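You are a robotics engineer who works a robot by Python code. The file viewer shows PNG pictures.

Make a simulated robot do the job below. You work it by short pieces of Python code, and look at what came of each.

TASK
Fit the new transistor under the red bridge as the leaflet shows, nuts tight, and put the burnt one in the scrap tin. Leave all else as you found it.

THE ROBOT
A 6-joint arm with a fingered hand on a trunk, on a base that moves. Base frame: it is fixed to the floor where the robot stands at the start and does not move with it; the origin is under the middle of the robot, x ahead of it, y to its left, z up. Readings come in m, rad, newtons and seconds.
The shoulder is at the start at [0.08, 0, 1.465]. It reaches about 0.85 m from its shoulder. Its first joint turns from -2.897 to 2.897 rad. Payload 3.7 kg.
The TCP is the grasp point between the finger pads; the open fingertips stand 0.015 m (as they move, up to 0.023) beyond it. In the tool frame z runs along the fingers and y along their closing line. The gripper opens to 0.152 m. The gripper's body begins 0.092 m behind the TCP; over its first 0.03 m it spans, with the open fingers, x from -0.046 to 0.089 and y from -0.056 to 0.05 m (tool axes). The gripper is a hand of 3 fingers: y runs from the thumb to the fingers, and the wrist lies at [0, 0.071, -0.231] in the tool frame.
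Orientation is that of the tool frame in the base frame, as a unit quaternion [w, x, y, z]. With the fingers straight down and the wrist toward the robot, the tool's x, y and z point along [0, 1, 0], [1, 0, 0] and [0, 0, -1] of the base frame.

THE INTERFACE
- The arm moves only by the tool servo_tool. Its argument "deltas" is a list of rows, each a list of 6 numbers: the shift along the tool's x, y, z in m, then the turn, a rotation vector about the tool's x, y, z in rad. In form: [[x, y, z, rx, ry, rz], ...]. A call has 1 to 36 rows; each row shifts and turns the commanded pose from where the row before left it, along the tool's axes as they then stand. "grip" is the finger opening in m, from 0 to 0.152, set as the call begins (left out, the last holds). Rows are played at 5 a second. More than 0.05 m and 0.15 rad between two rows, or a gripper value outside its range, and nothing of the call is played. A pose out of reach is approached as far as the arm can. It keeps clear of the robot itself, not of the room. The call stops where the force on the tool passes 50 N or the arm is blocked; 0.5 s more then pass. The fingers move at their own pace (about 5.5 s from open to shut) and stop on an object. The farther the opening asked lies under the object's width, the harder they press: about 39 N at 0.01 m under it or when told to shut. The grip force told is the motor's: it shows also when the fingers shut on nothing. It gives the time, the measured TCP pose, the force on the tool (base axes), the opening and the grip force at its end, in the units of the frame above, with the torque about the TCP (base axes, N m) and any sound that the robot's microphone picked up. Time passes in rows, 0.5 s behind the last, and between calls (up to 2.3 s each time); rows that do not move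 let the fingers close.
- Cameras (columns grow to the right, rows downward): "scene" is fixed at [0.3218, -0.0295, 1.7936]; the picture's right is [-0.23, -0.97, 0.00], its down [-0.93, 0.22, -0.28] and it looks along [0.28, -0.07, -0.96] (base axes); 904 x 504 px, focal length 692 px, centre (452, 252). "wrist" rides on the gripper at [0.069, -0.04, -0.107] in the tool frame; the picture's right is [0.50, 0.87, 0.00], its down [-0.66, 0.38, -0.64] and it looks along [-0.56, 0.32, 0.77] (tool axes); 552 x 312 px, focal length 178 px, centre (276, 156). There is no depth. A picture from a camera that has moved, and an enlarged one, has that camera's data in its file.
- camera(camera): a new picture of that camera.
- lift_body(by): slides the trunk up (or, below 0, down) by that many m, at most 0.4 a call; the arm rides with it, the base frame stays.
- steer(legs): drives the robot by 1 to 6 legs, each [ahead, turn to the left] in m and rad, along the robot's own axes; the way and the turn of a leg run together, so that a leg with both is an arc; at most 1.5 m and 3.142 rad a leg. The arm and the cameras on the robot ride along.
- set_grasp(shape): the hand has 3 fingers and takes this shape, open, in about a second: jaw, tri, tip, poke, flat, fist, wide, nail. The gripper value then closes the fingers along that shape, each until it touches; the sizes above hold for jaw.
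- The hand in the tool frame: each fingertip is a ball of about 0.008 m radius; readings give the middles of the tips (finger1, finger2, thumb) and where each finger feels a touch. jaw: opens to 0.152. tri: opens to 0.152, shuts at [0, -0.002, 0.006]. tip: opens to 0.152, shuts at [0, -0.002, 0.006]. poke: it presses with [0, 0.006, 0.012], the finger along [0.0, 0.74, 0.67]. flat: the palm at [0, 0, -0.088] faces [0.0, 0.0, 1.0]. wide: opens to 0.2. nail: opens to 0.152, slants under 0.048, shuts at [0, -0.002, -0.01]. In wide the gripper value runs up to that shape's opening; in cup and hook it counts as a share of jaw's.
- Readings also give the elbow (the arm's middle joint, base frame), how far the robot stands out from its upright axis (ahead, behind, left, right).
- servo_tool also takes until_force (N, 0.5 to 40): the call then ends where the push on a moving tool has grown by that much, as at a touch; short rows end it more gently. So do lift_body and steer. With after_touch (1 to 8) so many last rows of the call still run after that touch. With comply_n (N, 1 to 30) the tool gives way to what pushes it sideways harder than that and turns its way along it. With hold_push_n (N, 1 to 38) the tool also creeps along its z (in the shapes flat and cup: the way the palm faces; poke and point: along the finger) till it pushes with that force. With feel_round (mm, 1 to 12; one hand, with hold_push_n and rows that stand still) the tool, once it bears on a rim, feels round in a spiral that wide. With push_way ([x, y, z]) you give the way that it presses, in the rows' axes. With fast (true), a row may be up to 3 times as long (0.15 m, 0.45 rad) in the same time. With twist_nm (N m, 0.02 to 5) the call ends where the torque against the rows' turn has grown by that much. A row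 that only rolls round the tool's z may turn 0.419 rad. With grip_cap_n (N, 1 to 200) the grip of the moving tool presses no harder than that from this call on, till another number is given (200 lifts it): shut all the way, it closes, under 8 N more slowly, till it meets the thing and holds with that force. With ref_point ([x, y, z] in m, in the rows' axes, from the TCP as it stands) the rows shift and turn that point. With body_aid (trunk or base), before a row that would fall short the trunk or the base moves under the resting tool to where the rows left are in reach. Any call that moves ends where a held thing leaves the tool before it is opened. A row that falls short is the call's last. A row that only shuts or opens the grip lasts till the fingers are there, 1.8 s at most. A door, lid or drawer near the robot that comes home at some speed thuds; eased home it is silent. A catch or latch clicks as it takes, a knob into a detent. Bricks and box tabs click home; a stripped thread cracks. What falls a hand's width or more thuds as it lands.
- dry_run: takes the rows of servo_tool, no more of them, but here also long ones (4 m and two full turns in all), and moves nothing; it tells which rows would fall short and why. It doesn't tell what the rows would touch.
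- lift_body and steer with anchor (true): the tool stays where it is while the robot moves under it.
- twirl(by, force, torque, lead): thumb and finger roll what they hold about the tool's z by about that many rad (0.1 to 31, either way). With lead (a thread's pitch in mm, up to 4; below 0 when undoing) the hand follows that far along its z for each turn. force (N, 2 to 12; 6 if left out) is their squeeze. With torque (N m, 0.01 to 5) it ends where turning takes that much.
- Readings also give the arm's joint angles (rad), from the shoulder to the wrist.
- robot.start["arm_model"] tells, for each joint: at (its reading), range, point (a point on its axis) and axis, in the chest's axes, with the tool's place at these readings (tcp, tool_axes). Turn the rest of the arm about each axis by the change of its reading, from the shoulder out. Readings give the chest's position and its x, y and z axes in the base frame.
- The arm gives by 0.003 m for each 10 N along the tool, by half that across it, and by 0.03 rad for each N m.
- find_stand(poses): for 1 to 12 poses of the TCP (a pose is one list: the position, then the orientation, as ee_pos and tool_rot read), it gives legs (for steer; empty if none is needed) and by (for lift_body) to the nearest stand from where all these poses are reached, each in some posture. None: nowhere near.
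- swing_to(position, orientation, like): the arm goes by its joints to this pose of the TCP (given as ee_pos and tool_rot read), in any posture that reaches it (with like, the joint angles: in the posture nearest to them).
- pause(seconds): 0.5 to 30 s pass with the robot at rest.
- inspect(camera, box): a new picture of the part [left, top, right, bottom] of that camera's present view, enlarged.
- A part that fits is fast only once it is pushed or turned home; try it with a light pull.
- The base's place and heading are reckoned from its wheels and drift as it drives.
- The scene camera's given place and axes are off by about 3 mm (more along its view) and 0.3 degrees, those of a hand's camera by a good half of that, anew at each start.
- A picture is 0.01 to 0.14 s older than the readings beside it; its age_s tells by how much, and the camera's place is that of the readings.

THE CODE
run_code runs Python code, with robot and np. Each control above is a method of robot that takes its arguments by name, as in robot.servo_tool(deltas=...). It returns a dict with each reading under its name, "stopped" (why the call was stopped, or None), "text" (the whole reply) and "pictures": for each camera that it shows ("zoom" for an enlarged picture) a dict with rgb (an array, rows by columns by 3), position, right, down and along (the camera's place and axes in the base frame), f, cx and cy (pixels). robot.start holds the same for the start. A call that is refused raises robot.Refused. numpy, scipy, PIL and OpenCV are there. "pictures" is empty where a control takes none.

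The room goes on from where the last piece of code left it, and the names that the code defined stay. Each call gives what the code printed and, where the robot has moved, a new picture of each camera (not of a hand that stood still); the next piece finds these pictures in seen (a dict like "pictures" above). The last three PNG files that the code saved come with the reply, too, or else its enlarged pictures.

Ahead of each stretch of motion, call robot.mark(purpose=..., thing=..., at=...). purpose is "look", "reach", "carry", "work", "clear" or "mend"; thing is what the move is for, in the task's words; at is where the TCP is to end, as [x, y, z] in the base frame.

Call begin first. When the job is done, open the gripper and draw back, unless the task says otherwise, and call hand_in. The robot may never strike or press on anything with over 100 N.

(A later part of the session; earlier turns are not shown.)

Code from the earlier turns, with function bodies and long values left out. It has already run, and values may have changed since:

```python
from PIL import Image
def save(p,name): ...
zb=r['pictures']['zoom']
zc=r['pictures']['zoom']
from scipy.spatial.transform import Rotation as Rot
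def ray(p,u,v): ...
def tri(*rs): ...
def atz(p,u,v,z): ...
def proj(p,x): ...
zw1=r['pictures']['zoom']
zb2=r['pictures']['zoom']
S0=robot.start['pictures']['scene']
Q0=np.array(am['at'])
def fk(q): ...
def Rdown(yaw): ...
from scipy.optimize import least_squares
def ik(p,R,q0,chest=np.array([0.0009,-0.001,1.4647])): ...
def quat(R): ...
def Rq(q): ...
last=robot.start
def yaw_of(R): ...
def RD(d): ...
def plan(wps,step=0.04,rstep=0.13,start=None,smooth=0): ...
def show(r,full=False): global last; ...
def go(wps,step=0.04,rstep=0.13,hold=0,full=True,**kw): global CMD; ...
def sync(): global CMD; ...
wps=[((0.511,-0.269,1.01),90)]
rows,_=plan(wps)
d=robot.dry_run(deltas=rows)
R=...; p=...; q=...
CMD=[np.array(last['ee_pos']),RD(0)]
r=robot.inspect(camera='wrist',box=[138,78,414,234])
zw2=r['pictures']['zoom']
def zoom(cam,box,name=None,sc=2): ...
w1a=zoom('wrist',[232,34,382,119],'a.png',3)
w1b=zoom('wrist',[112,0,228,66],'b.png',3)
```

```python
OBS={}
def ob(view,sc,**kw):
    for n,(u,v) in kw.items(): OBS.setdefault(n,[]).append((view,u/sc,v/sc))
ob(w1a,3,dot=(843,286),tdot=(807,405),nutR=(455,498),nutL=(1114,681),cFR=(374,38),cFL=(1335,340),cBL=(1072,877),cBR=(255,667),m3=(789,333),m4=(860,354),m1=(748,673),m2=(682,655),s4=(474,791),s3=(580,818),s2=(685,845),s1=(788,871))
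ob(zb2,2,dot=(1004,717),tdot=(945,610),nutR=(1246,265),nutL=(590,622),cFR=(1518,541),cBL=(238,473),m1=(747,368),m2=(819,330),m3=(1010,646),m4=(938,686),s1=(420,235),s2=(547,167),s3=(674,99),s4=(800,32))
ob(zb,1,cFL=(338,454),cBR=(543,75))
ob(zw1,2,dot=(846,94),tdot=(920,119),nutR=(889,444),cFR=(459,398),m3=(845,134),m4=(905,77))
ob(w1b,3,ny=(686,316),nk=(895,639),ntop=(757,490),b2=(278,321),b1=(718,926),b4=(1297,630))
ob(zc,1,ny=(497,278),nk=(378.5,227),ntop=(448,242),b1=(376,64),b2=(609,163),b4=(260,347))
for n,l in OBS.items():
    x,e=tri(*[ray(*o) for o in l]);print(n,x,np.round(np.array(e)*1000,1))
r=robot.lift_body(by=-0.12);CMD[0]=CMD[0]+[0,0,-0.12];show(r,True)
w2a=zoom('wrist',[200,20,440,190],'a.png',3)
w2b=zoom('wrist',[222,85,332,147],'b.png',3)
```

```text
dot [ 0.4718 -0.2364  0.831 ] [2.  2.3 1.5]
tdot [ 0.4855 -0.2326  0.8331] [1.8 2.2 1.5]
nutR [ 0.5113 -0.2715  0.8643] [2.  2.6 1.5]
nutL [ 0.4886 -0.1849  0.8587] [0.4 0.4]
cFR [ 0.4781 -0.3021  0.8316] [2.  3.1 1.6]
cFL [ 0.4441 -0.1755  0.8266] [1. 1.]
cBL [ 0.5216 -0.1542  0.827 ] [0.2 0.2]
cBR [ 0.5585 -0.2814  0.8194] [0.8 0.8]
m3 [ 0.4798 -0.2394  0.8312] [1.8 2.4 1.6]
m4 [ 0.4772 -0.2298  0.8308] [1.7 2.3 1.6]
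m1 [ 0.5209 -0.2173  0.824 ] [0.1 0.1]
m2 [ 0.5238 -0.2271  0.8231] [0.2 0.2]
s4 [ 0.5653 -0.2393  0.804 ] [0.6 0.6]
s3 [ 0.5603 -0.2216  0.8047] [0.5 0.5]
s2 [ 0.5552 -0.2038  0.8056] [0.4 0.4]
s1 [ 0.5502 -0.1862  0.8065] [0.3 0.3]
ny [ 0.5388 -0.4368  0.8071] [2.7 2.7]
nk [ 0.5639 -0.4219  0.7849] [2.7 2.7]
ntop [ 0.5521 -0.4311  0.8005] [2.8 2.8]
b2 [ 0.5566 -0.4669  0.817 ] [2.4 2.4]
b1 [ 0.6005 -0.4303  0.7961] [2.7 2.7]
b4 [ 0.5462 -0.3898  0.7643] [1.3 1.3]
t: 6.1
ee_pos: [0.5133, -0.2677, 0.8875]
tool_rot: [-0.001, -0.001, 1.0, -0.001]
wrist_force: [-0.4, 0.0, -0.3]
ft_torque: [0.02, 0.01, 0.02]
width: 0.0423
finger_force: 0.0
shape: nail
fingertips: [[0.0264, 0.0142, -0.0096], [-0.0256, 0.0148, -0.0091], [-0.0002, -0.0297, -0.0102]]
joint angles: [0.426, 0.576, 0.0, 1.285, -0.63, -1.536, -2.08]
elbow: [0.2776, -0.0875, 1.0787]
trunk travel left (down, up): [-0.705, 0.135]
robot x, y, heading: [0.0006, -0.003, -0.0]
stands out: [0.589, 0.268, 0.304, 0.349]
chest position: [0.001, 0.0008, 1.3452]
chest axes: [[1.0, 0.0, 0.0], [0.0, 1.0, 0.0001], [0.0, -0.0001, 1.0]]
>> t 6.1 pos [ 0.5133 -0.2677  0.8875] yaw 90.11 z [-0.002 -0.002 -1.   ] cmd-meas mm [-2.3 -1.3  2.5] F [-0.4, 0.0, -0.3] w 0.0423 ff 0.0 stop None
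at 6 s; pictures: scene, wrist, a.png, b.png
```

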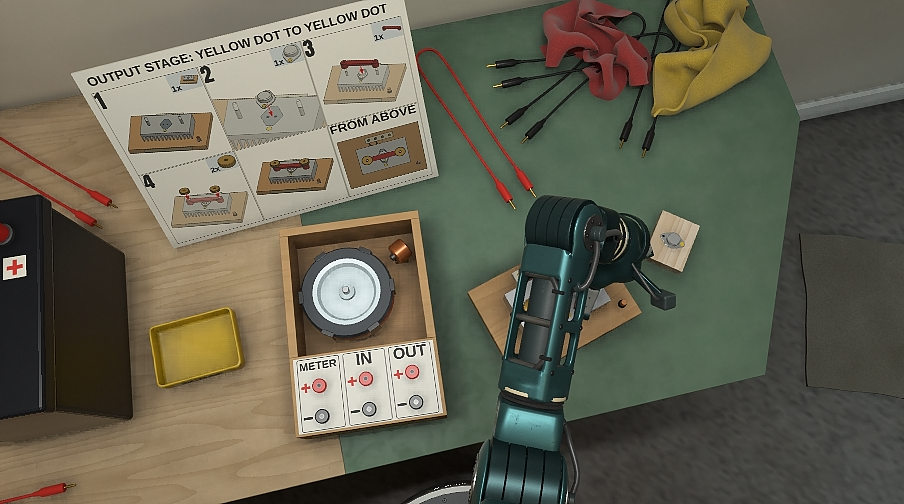

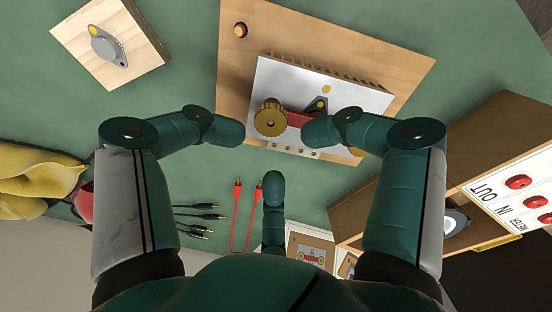

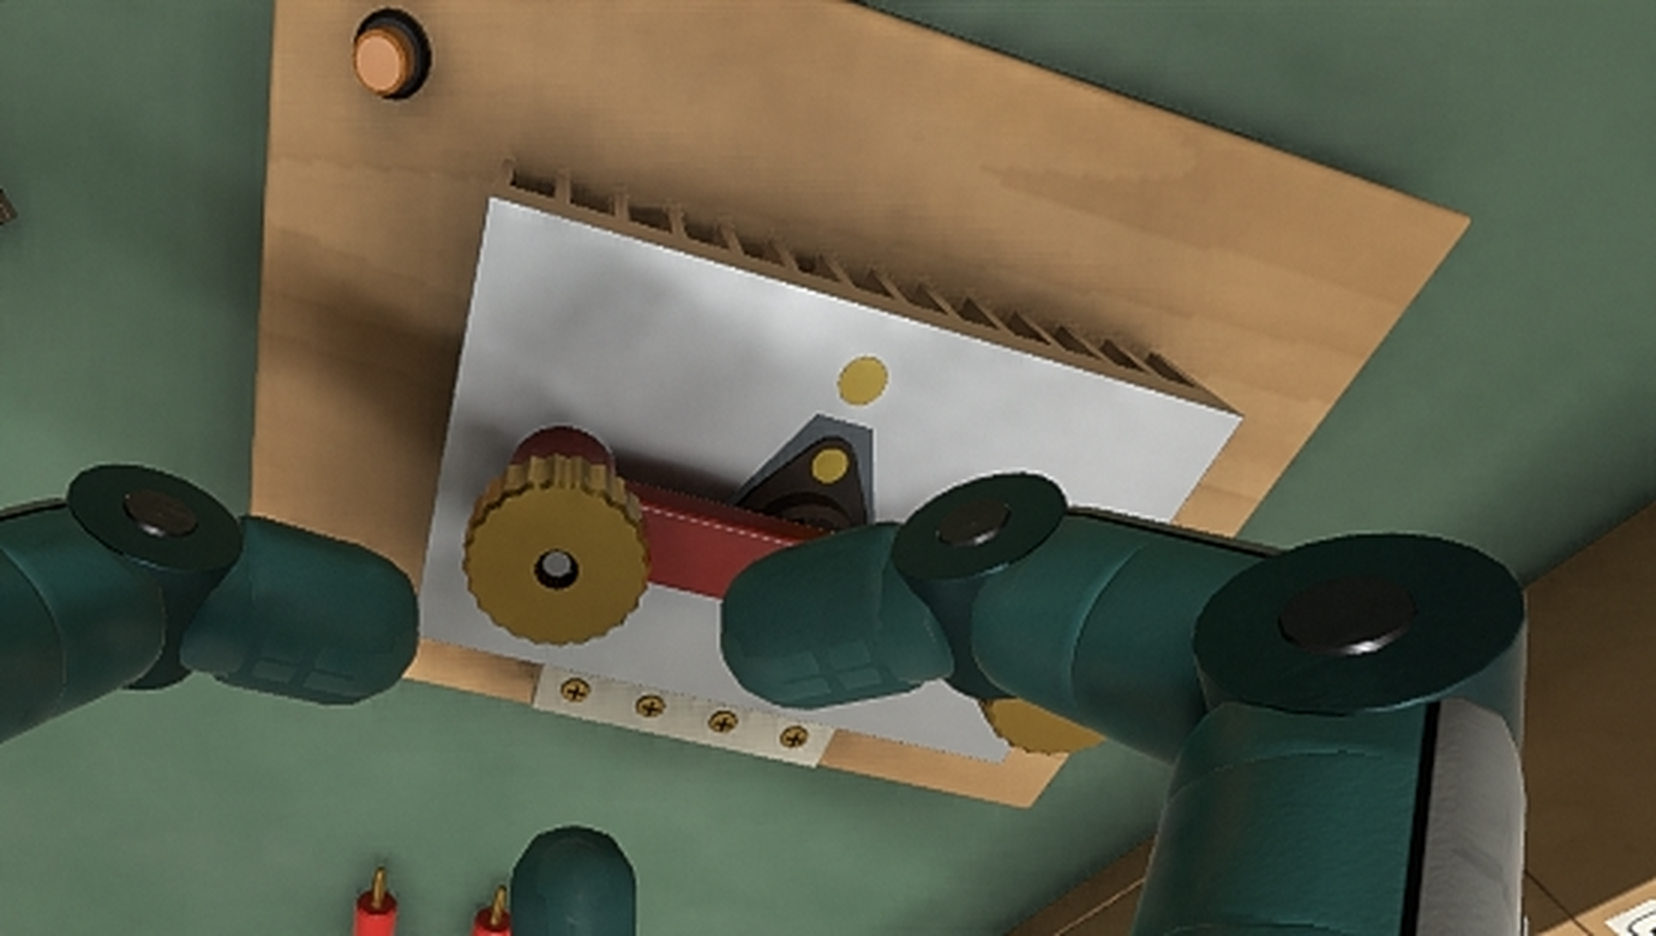

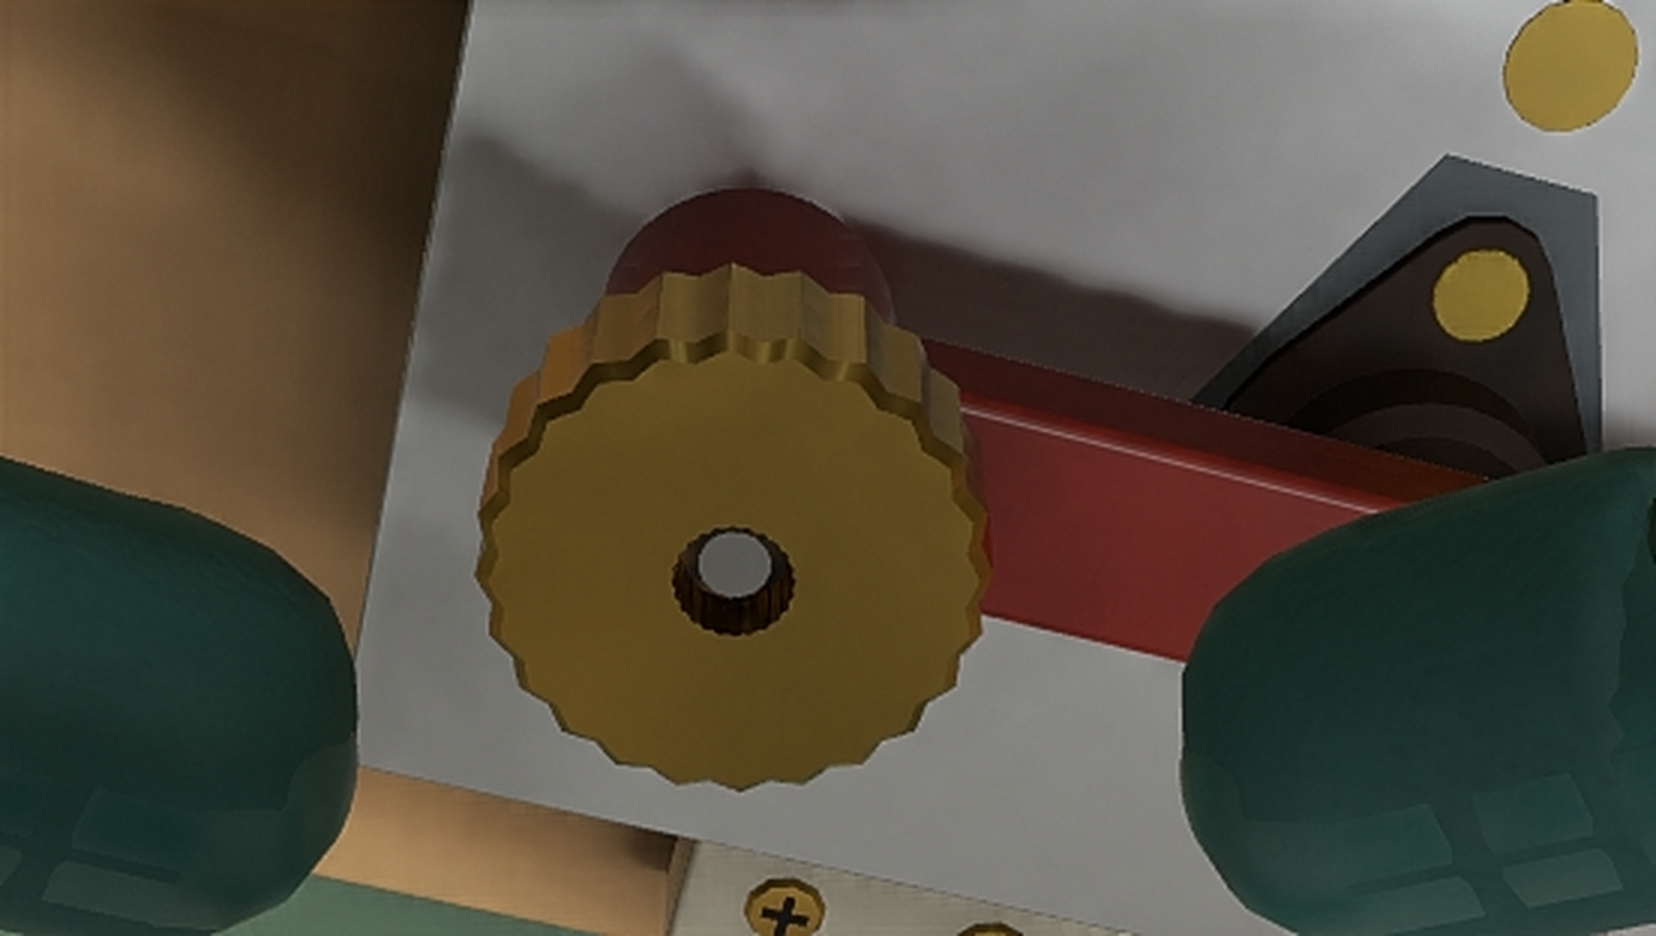

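```python
ob(w2a,3,dot=(862,380),tdot=(830,465),cFR=(489,197),cFL=(1243,415),cBL=(1004,763),cBR=(420,637),m3=(818,413),m4=(873,428),s4=(575,690),s3=(650,706),s2=(723,722),s1=(794,737),bFL=(1471,217),bBL=(1030,808))
ob(w2b,3,nutR=(734,580),studR=(734,563))
ob(w1a,3,studR=(455,493),studL=(1110,676),bFL=(1651,92),bBR=(1,734))
ob(zb2,2,studR=(1242,270),studL=(588,626))
ob(zw1,2,bBR=(580,560))
ob(zb,1,bBL=(64,240))
for v in (zw1,w1a,w2a): print(v['position'],v['right'],v['down'],v['along'])
PLANE=['dot','cFR','cFL','cBL','cBR','m1','m2','m3','m4']
LEVEL=[PLANE,['s1','s2','s3','s4'],['nutR','nutL'],['studR','studL'],['bFL','bBL','bBR'],['b1','b2','b3','b4'],['ny','nk']]
def key(v): return tuple(np.round(v['position'],4))
def camR(v):
    M=np.stack([v['right'],v['down'],v['along']],1);U,_,Vt=np.linalg.svd(M);return U@Vt
SK=key(S0)
def bundle(sp=0.0007,sr=0.002,verbose=True):
    global X,MW,MS,VP
    names=[n for n in OBS if len({key(o[0]) for o in OBS[n]})>1 or any(n in L for L in LEVEL)]
    views=sorted({key(o[0]) for n in names for o in OBS[n]}-{SK})
    x0=np.r_[np.zeros(12+6*len(views)),np.concatenate([tri(*[ray(*o) for o in OBS[n]])[0] if len({key(o[0]) for o in OBS[n]})>1 else atz(*OBS[n][0],0.82) for n in names])]
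    k0=12+6*len(views)
    def f(x,rep=False):
        res=[x[0:3]/0.002,x[3:6]/0.003,x[6:9]/np.array([.003,.003,.006]),x[9:12]/0.005]
        for j in range(len(views)): res+=[x[12+6*j:15+6*j]/sp,x[15+6*j:18+6*j]/sr]
        P={n:x[k0+3*i:k0+3*i+3] for i,n in enumerate(names)}
        cache={}
        for n in names:
            for v,u,w in OBS[n]:
                k=key(v)
                if k not in cache:
                    e=x[6:12] if k==SK else x[0:6]+x[12+6*views.index(k):18+6*views.index(k)]
                    R=camR(v);cache[k]=(v['position']+R@e[:3],R@Rot.from_rotvec(e[3:]).as_matrix())
                c,R=cache[k];d=R.T@(P[n]-c)
                rr=np.array([v['cx']+v['f']*d[0]/d[2]-u,v['cy']+v['f']*d[1]/d[2]-w]);res.append(rr/0.7)
                if rep and np.abs(rr).max()>1.5: print('  resid',n,k,rr)
        for L in LEVEL:
            zs=np.array([P[n][2] for n in L if n in P])
            if len(zs): res.append((zs-zs.mean())/0.0002)
        return np.concatenate(res)
    s=least_squares(f,x0,x_scale=1e-3);f(s.x,True)
    cov=np.linalg.inv(s.jac.T@s.jac);sd=np.sqrt(np.diag(cov))
    X={n:s.x[k0+3*i:k0+3*i+3] for i,n in enumerate(names)};MW=s.x[:6];MS=s.x[6:12];VP={k:s.x[12+6*j:18+6*j] for j,k in enumerate(views)}
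    print('cost',s.cost,'wrist',MW*1000,'sd',sd[:6]*1000,'\nscene',MS*1000)
    if verbose:
        for k in VP: print(np.array(k),VP[k]*1000)
        for i,n in enumerate(names): print(n,X[n],np.round(sd[k0+3*i:k0+3*i+3]*1000,1))
def fix(v):
    k=key(v);e=MS if k==SK else MW+VP.get(k,np.zeros(6))
    R=camR(v);R2=R@Rot.from_rotvec(e[3:]).as_matrix()
    o=dict(v);o.update(position=v['position']+R@e[:3],right=R2[:,0],down=R2[:,1],along=R2[:,2]);return o
bundle()
w2c=zoom('wrist',[30,0,200,96],'a.png',3)
w2d=zoom('wrist',[190,105,360,201],'b.png',3)
```

```text
[ 0.1888 -0.3192  1.0519] [0.8655 0.5009 0.    ] [ 0.3836 -0.6628  0.6431] [ 0.3221 -0.5566 -0.7658]
[ 0.4436 -0.3069  1.117 ] [-0.501   0.8655 -0.0024] [0.6645 0.3865 0.6396] [ 0.5545  0.3189 -0.7687]
[ 0.4448 -0.3061  0.9973] [-0.4997  0.8661 -0.0032] [0.6646 0.3858 0.6399] [ 0.5554  0.3176 -0.7685]
  resid cBR (np.float64(0.4448), np.float64(-0.3061), np.float64(0.9973)) [-1.6925 -0.1442]
cost 13.353690900881478 wrist [ 0.8966  0.218   0.7411  2.0185 -1.8425 -0.1707] sd [1.129  1.3926 1.6331 1.9501 2.195  2.2516] 
scene [ 1.6765 -0.4282 -3.5565  0.1869  1.9048 -2.498 ]
[ 0.1888 -0.3192  1.0519] [ 0.0082  0.1018 -0.0748  0.7622 -0.225   0.794 ]
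[ 0.4436 -0.3069  1.117 ] [ 0.0517  0.3916  0.55   -0.3034  0.0179 -1.7074]
[ 0.4448 -0.3061  0.9973] [ 0.0499 -0.4666 -0.3845  0.4383 -0.6117  0.8376]
dot [ 0.4711 -0.238   0.8329] [1.2 0.9 2.6]
tdot [ 0.4847 -0.2343  0.835 ] [1.2 0.9 2.6]
nutR [ 0.5107 -0.2729  0.8657] [1.3 1.  2.4]
nutL [ 0.4874 -0.188   0.8656] [1.2 0.9 2.5]
cFR [ 0.4776 -0.3034  0.8329] [1.2 1.  2.6]
cFL [ 0.4437 -0.1786  0.833 ] [1.1 0.9 2.6]
cBL [ 0.5202 -0.1574  0.833 ] [1.4 1.  2.6]
cBR [ 0.5544 -0.282   0.833 ] [1.6 1.1 2.6]
m3 [ 0.4791 -0.241   0.833 ] [1.2 0.9 2.6]
m4 [ 0.4764 -0.2315  0.8329] [1.2 0.9 2.6]
m1 [ 0.5189 -0.2198  0.833 ] [1.4 0.9 2.6]
m2 [ 0.5214 -0.2295  0.833 ] [1.4 1.  2.6]
s4 [ 0.5623 -0.2413  0.8139] [1.6 1.  2.7]
s3 [ 0.5576 -0.2239  0.8139] [1.6 1.  2.7]
s2 [ 0.5528 -0.2064  0.8139] [1.5 1.  2.7]
s1 [ 0.548  -0.1891  0.8139] [1.5 1.  2.7]
ny [ 0.541  -0.4419  0.8005] [1.7 1.9 3.6]
nk [ 0.5597 -0.4184  0.8005] [1.8 1.8 3.6]
ntop [ 0.5508 -0.4309  0.8068] [1.9 2.  4. ]
b2 [ 0.5627 -0.4781  0.7994] [1.8 1.9 3. ]
b1 [ 0.5998 -0.4313  0.7994] [1.9 1.7 3. ]
b4 [ 0.5377 -0.3818  0.7994] [1.6 1.4 3. ]
bFL [ 0.3996 -0.1495  0.8005] [1.  1.  2.8]
bBL [ 0.5429 -0.1096  0.8004] [1.5 1.1 2.8]
studR [ 0.5107 -0.2729  0.8636] [1.3 1.  2.5]
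studL [ 0.4874 -0.188   0.8636] [1.2 0.9 2.5]
bBR [ 0.5985 -0.3113  0.8005] [1.9 1.3 2.8]
at 6 s; pictures: a.png, b.png
```

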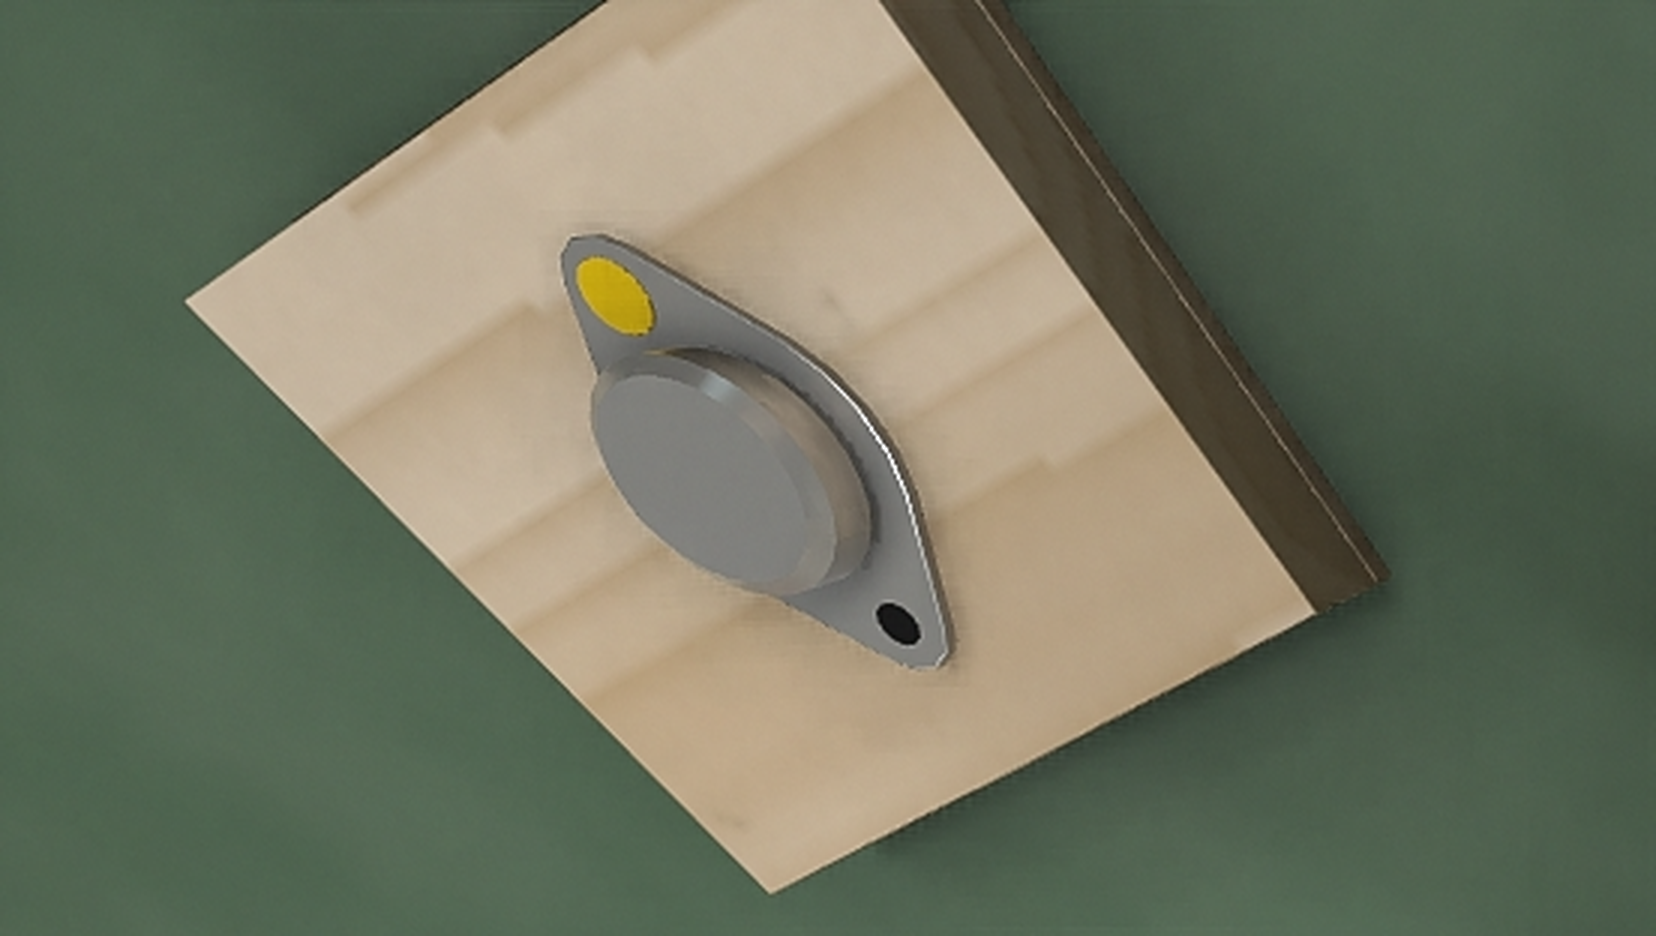

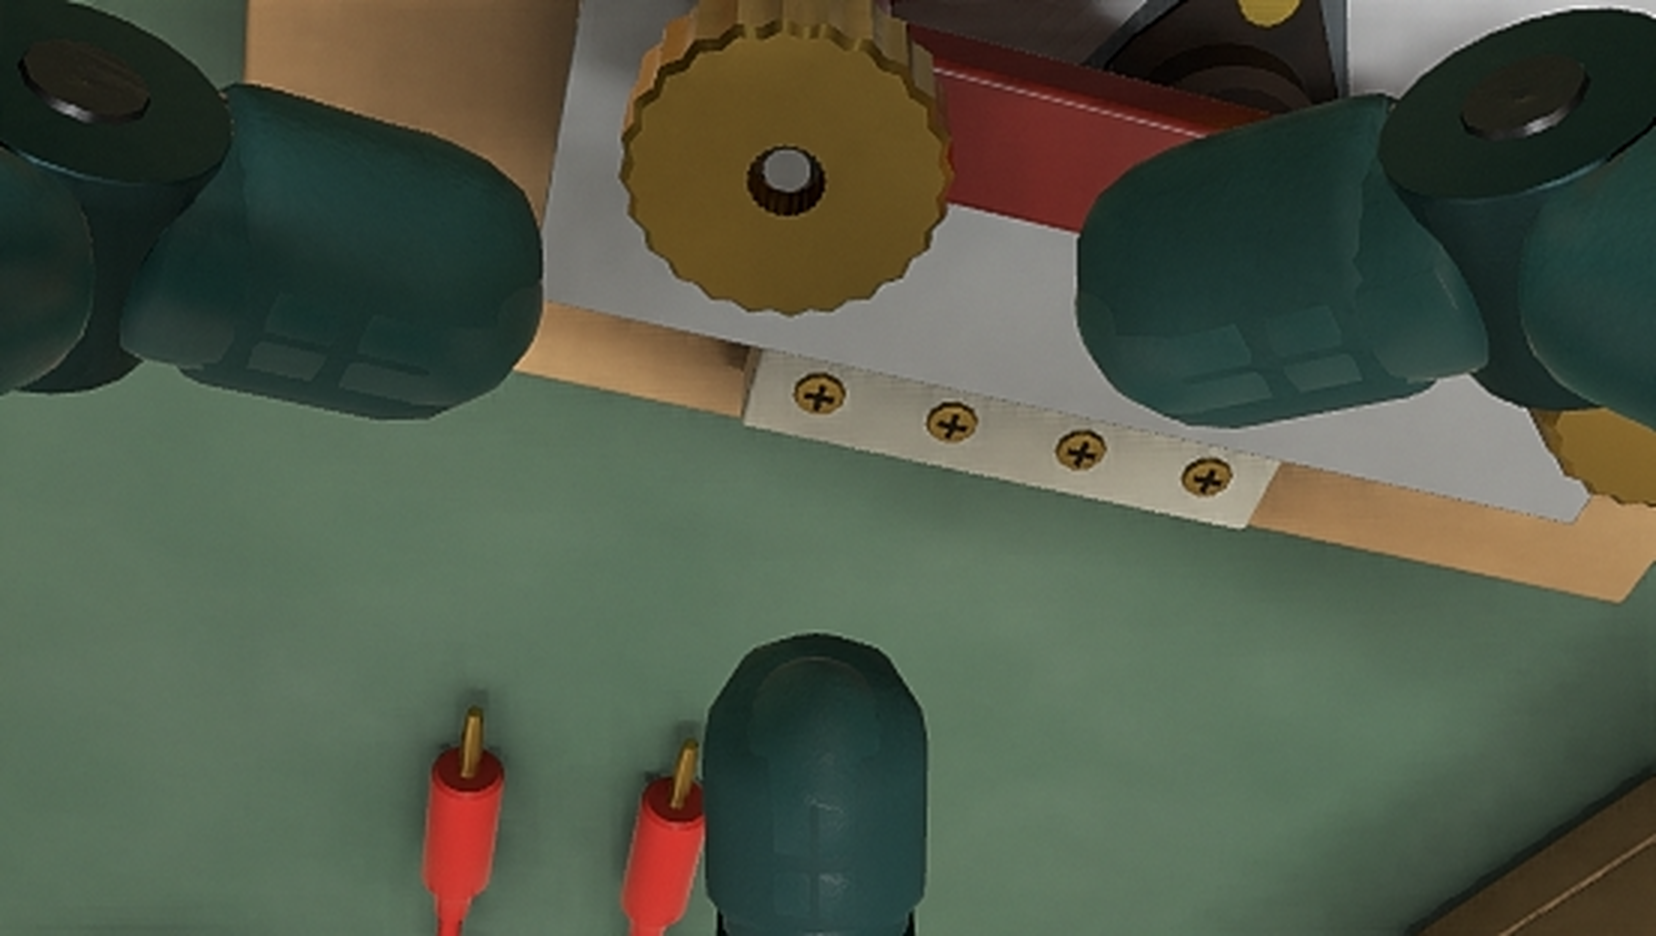

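```python
ob(w2c,3,ny=(615,296),nk=(898,623),ntop=(699,478),b2=(185,300),b1=(771,894),b4=(1316,613))
import inspect as _i
EXTRA=[lambda x,P: np.array([(x[0]+0.105*x[4]-0.0017)/0.0003,(x[0]+0.145*x[4]-0.0018)/0.0003])]
def bundle(sp=0.0007,sr=0.002,verbose=True):
    global X,MW,MS,VP
    names=[n for n in OBS if len({key(o[0]) for o in OBS[n]})>1 or any(n in L for L in LEVEL)]
    views=sorted({key(o[0]) for n in names for o in OBS[n]}-{SK})
    x0=np.r_[np.zeros(12+6*len(views)),np.concatenate([X[n] if n in X else atz(*OBS[n][0],0.83) for n in names])]
    k0=12+6*len(views)
    allv=views+[SK];V={}
    O=[]
    for i,n in enumerate(names):
        for v,u,w in OBS[n]:
            V[key(v)]=v;O.append((i,allv.index(key(v)),(u-v['cx'])/v['f'],(w-v['cy'])/v['f'],v['f']))
    O=np.array(O);oi=O[:,0].astype(int);oj=O[:,1].astype(int)
    C0=np.array([V[k]['position'] for k in allv]);R0=np.array([camR(V[k]) for k in allv])
    def f(x,rep=False):
        res=[x[0:3]/0.002,x[3:6]/0.003,x[6:9]/np.array([.003,.003,.006]),x[9:12]/0.005]
        E=x[12:k0].reshape(-1,6);res.append((E/np.array([sp]*3+[sr]*3)).ravel())
        E=np.vstack([E+x[:6],x[6:12]])
        C=C0+np.einsum('nij,nj->ni',R0,E[:,:3]);R=R0@Rot.from_rotvec(E[:,3:]).as_matrix()
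        PP=x[k0:].reshape(-1,3);P=dict(zip(names,PP))
        d=np.einsum('nji,nj->ni',R[oj],PP[oi]-C[oj]);rr=(d[:,:2]/d[:,2:]-O[:,2:4])*O[:,4:]
        res.append(rr.ravel()/0.6)
        if rep:
            for a in np.where(np.abs(rr).max(1)>1.5)[0]: print('  resid',names[oi[a]],np.array(allv[oj[a]]),rr[a])
        for L in LEVEL:
            zs=np.array([P[n][2] for n in L if n in P])
            if len(zs): res.append((zs-zs.mean())/0.0002)
        for g in EXTRA: res.append(g(x,P))
        return np.concatenate(res)
    s=least_squares(f,x0,x_scale=1e-3);f(s.x,True)
    cov=np.linalg.inv(s.jac.T@s.jac);sd=np.sqrt(np.diag(cov))
    X={n:s.x[k0+3*i:k0+3*i+3] for i,n in enumerate(names)};MW=s.x[:6];MS=s.x[6:12];VP={k:s.x[12+6*j:18+6*j] for j,k in enumerate(views)}
    print('cost',s.cost,'wrist',MW*1000,'sd',sd[:6]*1000,'\nscene',MS*1000)
    if verbose:
        for k in VP: print(np.array(k),VP[k]*1000)
        for i,n in enumerate(names):
            if verbose is True or n in verbose: print(n,X[n],np.round(sd[k0+3*i:k0+3*i+3]*1000,1))
OBS['cBR']=[o for o in OBS['cBR'] if o[0] is not w2a]
bundle()
c40,s40=np.cos(np.radians(40)),np.sin(np.radians(40));c30=np.sqrt(3)/2
CAMR=np.stack([[0.5,c30,0],[-c30*c40,0.5*c40,-s40],[-c30*s40,0.5*s40,c40]],1);CAMP=np.array([0.0693,-0.04,-0.107])
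def toolpose(v):
    e=VP.get(key(v),np.zeros(6));R=camR(v);c=v['position']+R@e[:3];R=R@Rot.from_rotvec(e[3:]).as_matrix()
    Rt=R@CAMR.T;return c-Rt@CAMP,Rt
for v in (zw1,w1a,w2a): p,R=toolpose(v);print('tool',p,yaw_of(R),R[:,2])
f2=fix(w2b);zn=X['nutR'][2]
a=atz(f2,475/3,573/3,zn-.0007);b=atz(f2,992/3,573/3,zn-.0007);print('nut dia',np.linalg.norm(a-b))
t=atz(f2,733/3,335/3,zn-.0007)
print('nut bottom',tri(ray(f2,733/3,263/3),(t,np.array([0,0,1.]))))
CEN=(X['nutR']+X['nutL'])/2;U=X['nutL']-X['nutR'];print(np.linalg.norm(U));U[2]=0;U/=np.linalg.norm(U);Vv=np.array([U[1],-U[0],0]);print(CEN,np.degrees(np.arctan2(U[1],U[0])))
for z in (0.850,0.852,0.854,0.856):
    print(z,[((atz(f2,u/3,v/3,z)-CEN)@Vv).round(4) for u,v in [(1100,432),(1100,641)]],[((atz(fix(zw1),u/2,v/2,z)-CEN)@Vv).round(4) for u,v in [(1000,210),(1000,280)]])
```

```text
cost 16.43498755814706 wrist [ 1.854   0.335   0.4847  2.1257 -1.0957 -0.7298] sd [0.3222 1.3753 1.5994 1.8465 2.0324 2.1611] 
scene [ 2.1472 -0.1602 -1.342  -0.3412  1.6872 -2.5971]
[ 0.1888 -0.3192  1.0519] [-0.1045  0.0309 -0.214   0.977  -0.5335  0.7483]
[ 0.4436 -0.3069  1.117 ] [-0.0027  0.3623  0.6794  0.0057 -0.4334 -1.0065]
[ 0.4448 -0.3061  0.9973] [-0.0245 -0.3522 -0.406  -0.0379 -0.0141 -0.0662]
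dot [ 0.4703 -0.2375  0.8342] [1.  0.6 2.2]
tdot [ 0.4839 -0.2338  0.8363] [1.  0.6 2.3]
nutR [ 0.5098 -0.2722  0.8668] [1.  0.6 2.2]
nutL [ 0.4866 -0.1876  0.8668] [0.9 0.7 2.2]
cFR [ 0.4769 -0.3026  0.8342] [1.  0.6 2.2]
cFL [ 0.443  -0.1783  0.8342] [0.9 0.7 2.3]
cBL [ 0.5193 -0.1571  0.8342] [1.  0.9 2.3]
cBR [ 0.5535 -0.2815  0.8341] [1.2 0.7 2.3]
m3 [ 0.4784 -0.2405  0.8343] [1.  0.6 2.2]
m4 [ 0.4757 -0.231   0.8341] [1.  0.6 2.3]
m1 [ 0.5179 -0.2193  0.8342] [1.1 0.7 2.3]
m2 [ 0.5205 -0.2289  0.8342] [1.1 0.7 2.3]
s4 [ 0.5612 -0.2407  0.8153] [1.2 0.8 2.3]
s3 [ 0.5565 -0.2234  0.8153] [1.2 0.8 2.3]
s2 [ 0.5517 -0.206   0.8153] [1.1 0.8 2.3]
s1 [ 0.547  -0.1887  0.8153] [1.1 0.8 2.3]
ny [ 0.5402 -0.4407  0.8016] [1.4 0.9 2.4]
nk [ 0.5587 -0.4173  0.8016] [1.4 0.9 2.4]
ntop [ 0.5493 -0.4291  0.8096] [1.4 0.9 2.4]
b2 [ 0.5618 -0.477   0.7999] [1.5 1.  2.4]
b1 [ 0.5989 -0.4302  0.8   ] [1.5 0.9 2.4]
b4 [ 0.5369 -0.3809  0.7999] [1.3 0.7 2.4]
bFL [ 0.3991 -0.1494  0.8018] [0.9 0.9 2.4]
bBL [ 0.5418 -0.1095  0.8018] [1.1 1.1 2.4]
studR [ 0.5098 -0.2722  0.8648] [1.1 0.6 2.2]
studL [ 0.4866 -0.1876  0.8648] [0.9 0.7 2.2]
bBR [ 0.5973 -0.3104  0.8018] [1.5 0.8 2.4]
tool [ 0.2286 -0.3884  0.945 ] 0.006994080170506402 [-0.0002  0.0005 -1.    ]
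tool [ 0.5132 -0.267   1.0094] 90.09532556364049 [-0.0019 -0.005  -1.    ]
tool [ 0.5135 -0.2669  0.8901] 89.98507857321574 [-0.0017 -0.0047 -1.    ]
nut dia 0.028453308799264262
nut bottom (array([ 0.4977, -0.2791,  0.857 ]), [0.00012551885958750442, 0.00012551885958761753])
0.08767702641259204
[ 0.4982 -0.2299  0.8668] 105.31389923830973
0.85 [np.float64(-0.0059), np.float64(0.0076)] [np.float64(-0.0044), np.float64(0.0103)]
0.852 [np.float64(-0.0068), np.float64(0.0066)] [np.float64(-0.0075), np.float64(0.007)]
0.854 [np.float64(-0.0077), np.float64(0.0055)] [np.float64(-0.0107), np.float64(0.0037)]
0.856 [np.float64(-0.0086), np.float64(0.0044)] [np.float64(-0.0138), np.float64(0.0004)]
at 6 s; pictures: none, as the robot has not moved
```

```python
p,R=toolpose(w2a);CMD=[p,RD(90)]
nr=X['nutR']
r=go([((nr[0],nr[1],0.872),90,0.012),((nr[0],nr[1],0.853),90,0.006)],until_force=5)
w3a=zoom('wrist',[200,20,440,190],'a.png',3)
w3b=zoom('wrist',[190,105,360,201],'b.png',3)
print(toolpose(w3a))
```

```text
t: 8.0
ee_pos: [0.5094, -0.272, 0.8513]
tool_rot: [-0.002, -0.001, 1.0, -0.001]
wrist_force: [0.2, -1.0, -0.5]
ft_torque: [-0.02, 0.0, 0.0]
width: 0.0423
finger_force: 0.0
shape: nail
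fingertips: [[0.0264, 0.0142, -0.0096], [-0.0256, 0.0148, -0.0091], [-0.0002, -0.0297, -0.0102]]
joint angles: [0.438, 0.559, 0.0, 1.171, -0.634, -1.426, -2.014]
elbow: [0.2727, -0.0881, 1.0744]
joints allow a turn about the tool's z of: [1.047, -0.873]
trunk travel left (down, up): [-0.705, 0.135]
robot x, y, heading: [0.0006, -0.003, -0.0]
stands out: [0.586, 0.268, 0.304, 0.354]
chest position: [0.0011, 0.0008, 1.3453]
chest axes: [[1.0, 0.0, -0.0001], [0.0, 1.0, 0.0001], [0.0001, -0.0001, 1.0]]
>> t 8.0 pos [ 0.5094 -0.272   0.8513] yaw 90.11 z [-0.004 -0.002 -1.   ] cmd-meas mm [ 0.3968 -0.199   1.7   ] F [0.2, -1.0, -0.5] w 0.0423 ff 0.0 stop None
(array([ 0.5091, -0.2716,  0.8517]), array([[-1.    ,  0.0014, -0.0043],
       [ 0.0014,  1.    , -0.002 ],
       [ 0.0043, -0.002 , -1.    ]]))
at 8 s; pictures: scene, wrist, a.png, b.png
```

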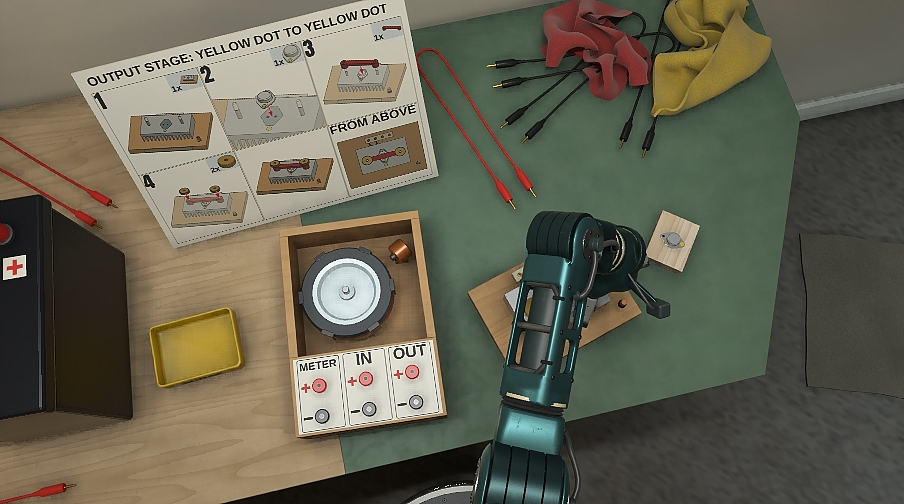

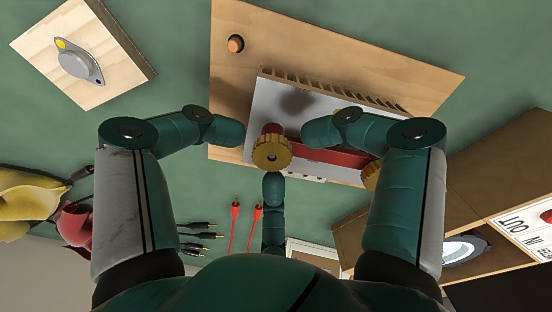

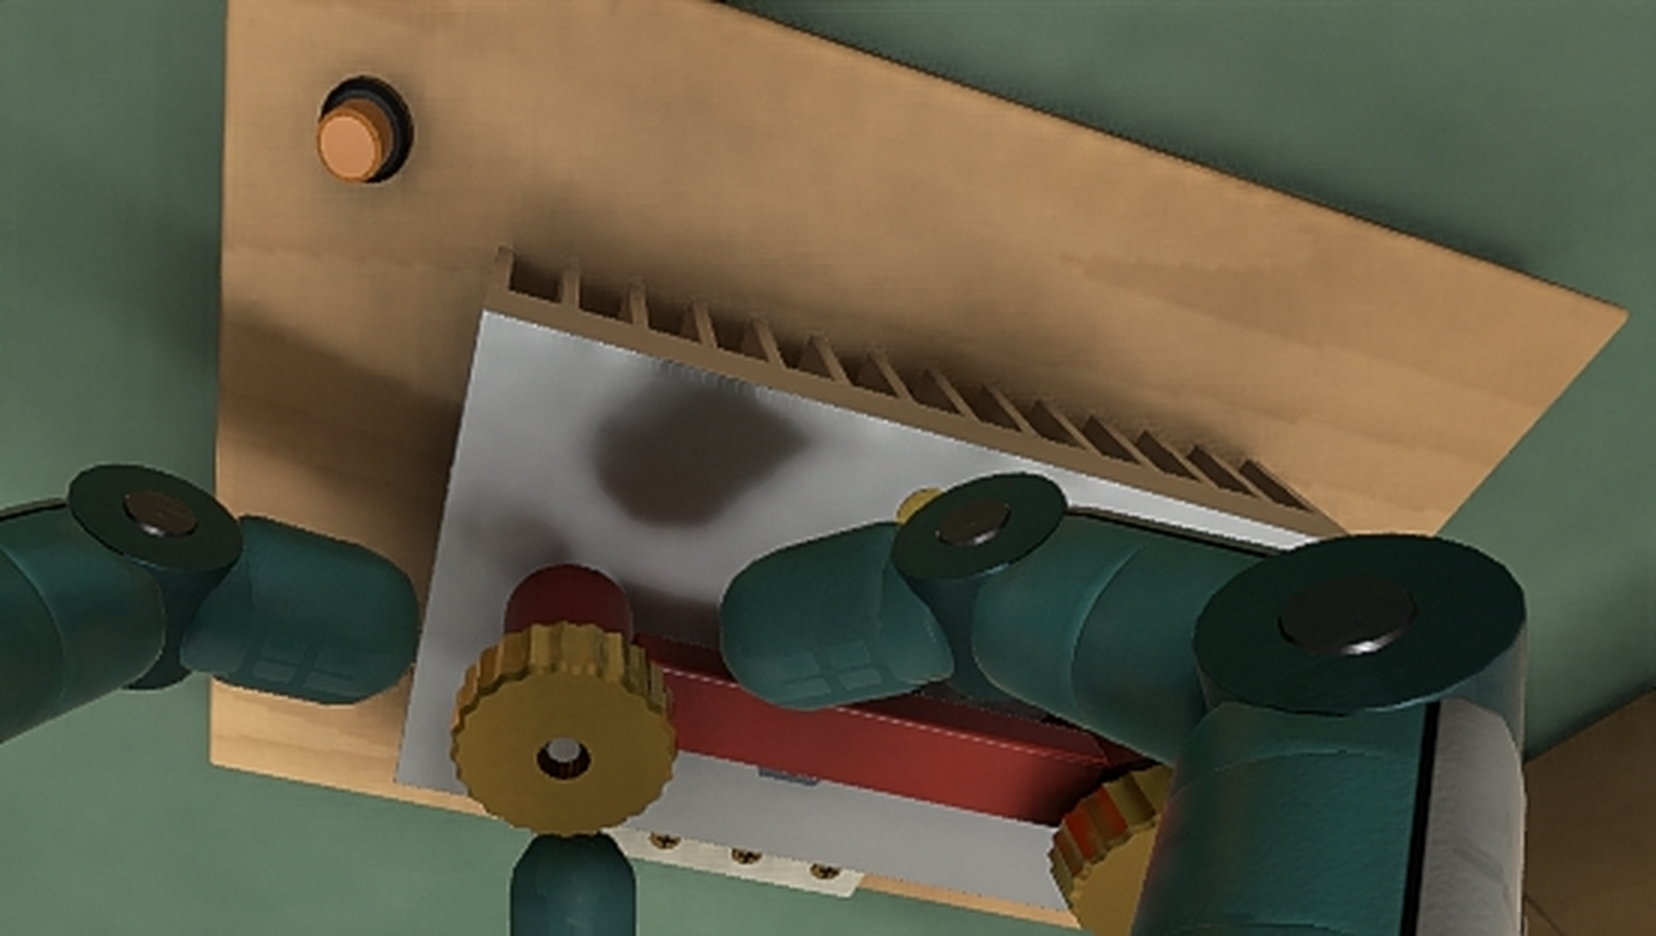

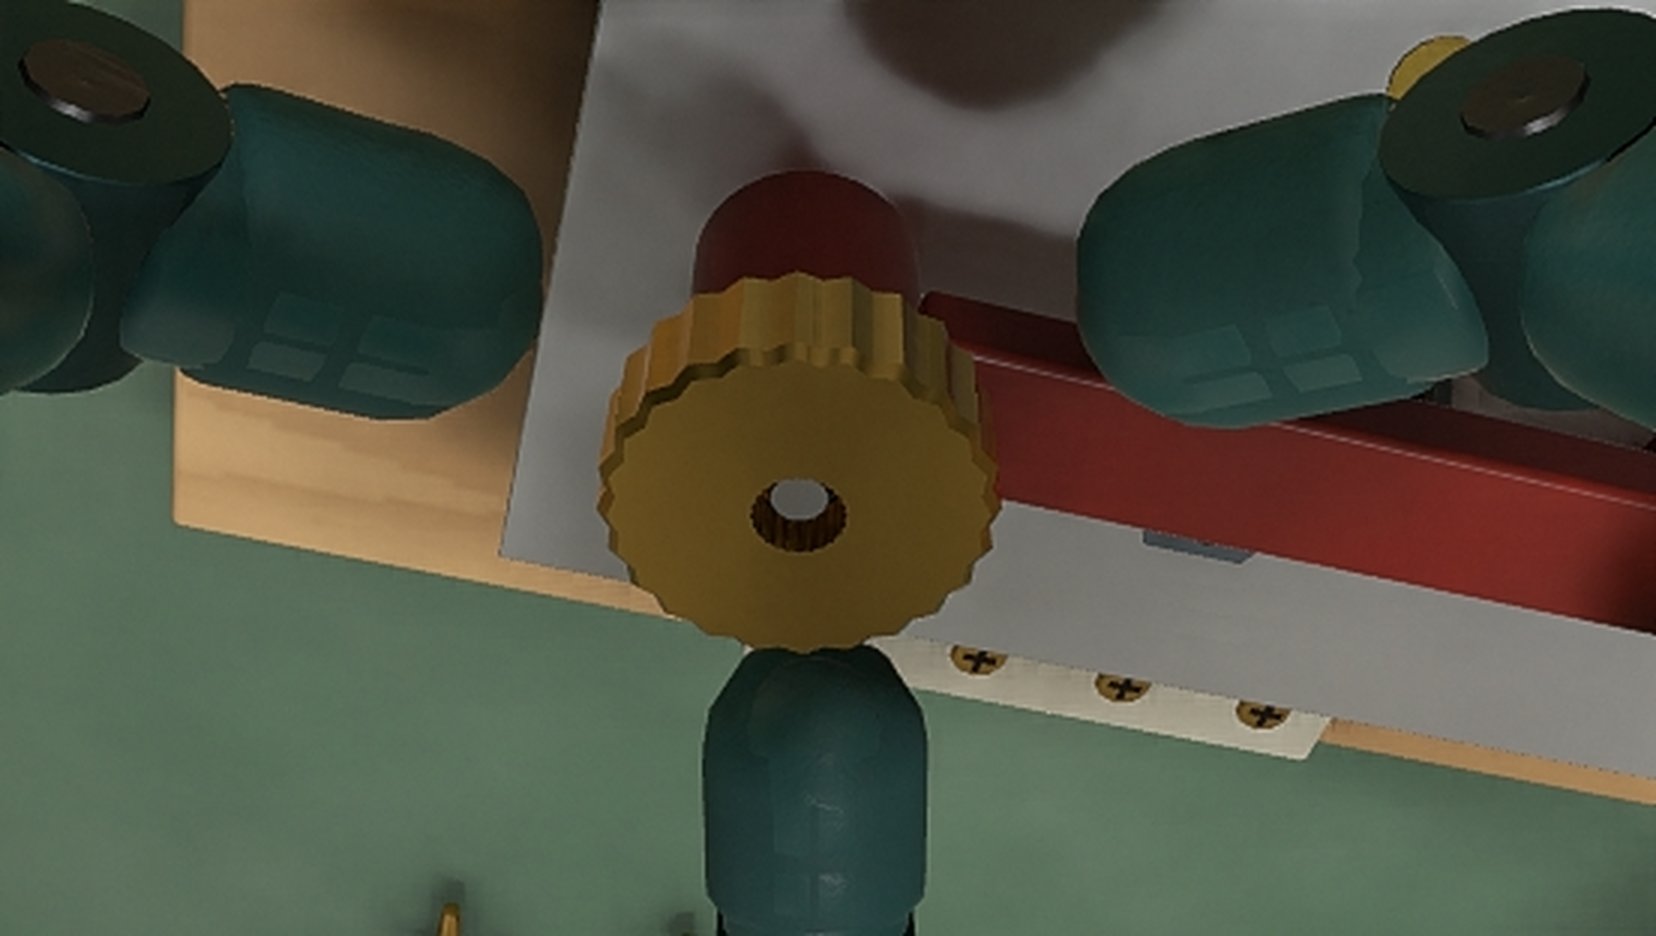

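```python
ob(w3a,3,cFR=(483,310),bFL=(1630,314))
ob(w3b,3,nutR=(799,514),cBR=(500,555),bBR=(174,523),s3=(978,658),s2=(1123,687),s1=(1264,713),m1=(1240,563),m2=(1143,545))
bundle(verbose=['nutR','nutL','dot'])
p,R=toolpose(w3a);print(p,R.T@(X['nutR']-p))
robot.mark(purpose='work',thing='right nut',at=[0.510,-0.272,0.857])
r=robot.twirl(by=-3.14,force=8,lead=-1.0);show(r,True)
w4b=zoom('wrist',[190,105,360,201],'b.png',3)
```

```text
cost 21.783843908237415 wrist [ 1.9221  0.4855  0.5465  2.3219 -1.7632 -1.9152] sd [0.3119 1.3621 1.5852 1.6918 1.944  2.0824] 
scene [ 1.2896  0.5047 -1.6981  0.4311  2.5194 -2.2434]
[ 0.1888 -0.3192  1.0519] [-0.1681  0.0308 -0.2741  1.0361 -0.9117  1.0345]
[ 0.4402 -0.3113  0.9591] [-0.0131  0.6755  0.0438  0.4971  0.2769 -2.5073]
[ 0.4436 -0.3069  1.117 ] [-0.0348  0.1181  0.6624 -0.0436 -0.4883 -0.0177]
[ 0.4448 -0.3061  0.9973] [-0.0743 -0.765  -0.3652 -0.4576 -0.3487  0.6393]
dot [ 0.4704 -0.2376  0.8336] [0.9 0.6 2.1]
nutR [ 0.5099 -0.2723  0.8663] [0.9 0.6 2.1]
nutL [ 0.4867 -0.1877  0.8663] [0.8 0.7 2.1]
[ 0.5095 -0.2714  0.8521] [-0.0003 -0.001  -0.0142]
t: 34.4
ee_pos: [0.5107, -0.2727, 0.8519]
tool_rot: [-0.003, 0.003, 1.0, 0.001]
wrist_force: [-0.1, -0.1, 0.6]
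mean force: [0.01, 1.18, -0.82]
ft_torque: [-0.01, -0.02, 0.02]
width: 0.0328
finger_force: 0.0
shape: nail
fingertips: [[0.02, 0.0121, -0.0096], [-0.0206, 0.0117, -0.0098], [0.0004, -0.024, -0.0099]]
joint angles: [0.44, 0.571, 0.0, 1.154, -0.63, -1.424, -2.011]
elbow: [0.2763, -0.0888, 1.0787]
trunk travel left (down, up): [-0.706, 0.134]
robot x, y, heading: [0.0006, -0.003, -0.0]
stands out: [0.584, 0.268, 0.304, 0.353]
chest position: [0.001, 0.0009, 1.3453]
chest axes: [[1.0, -0.0002, 0.0], [0.0002, 1.0, 0.0], [0.0, 0.0, 1.0]]
fingers rolled: -3.142
strokes: 4
>> t 34.4 pos [ 0.5107 -0.2727  0.8519] yaw 89.66 z [-0.006  0.002 -1.   ] cmd-meas mm [-0.9032  0.501   1.1   ] F [-0.1, -0.1, 0.6] w 0.0328 ff 0.0 stop None
at 34 s; pictures: scene, wrist, b.png
```

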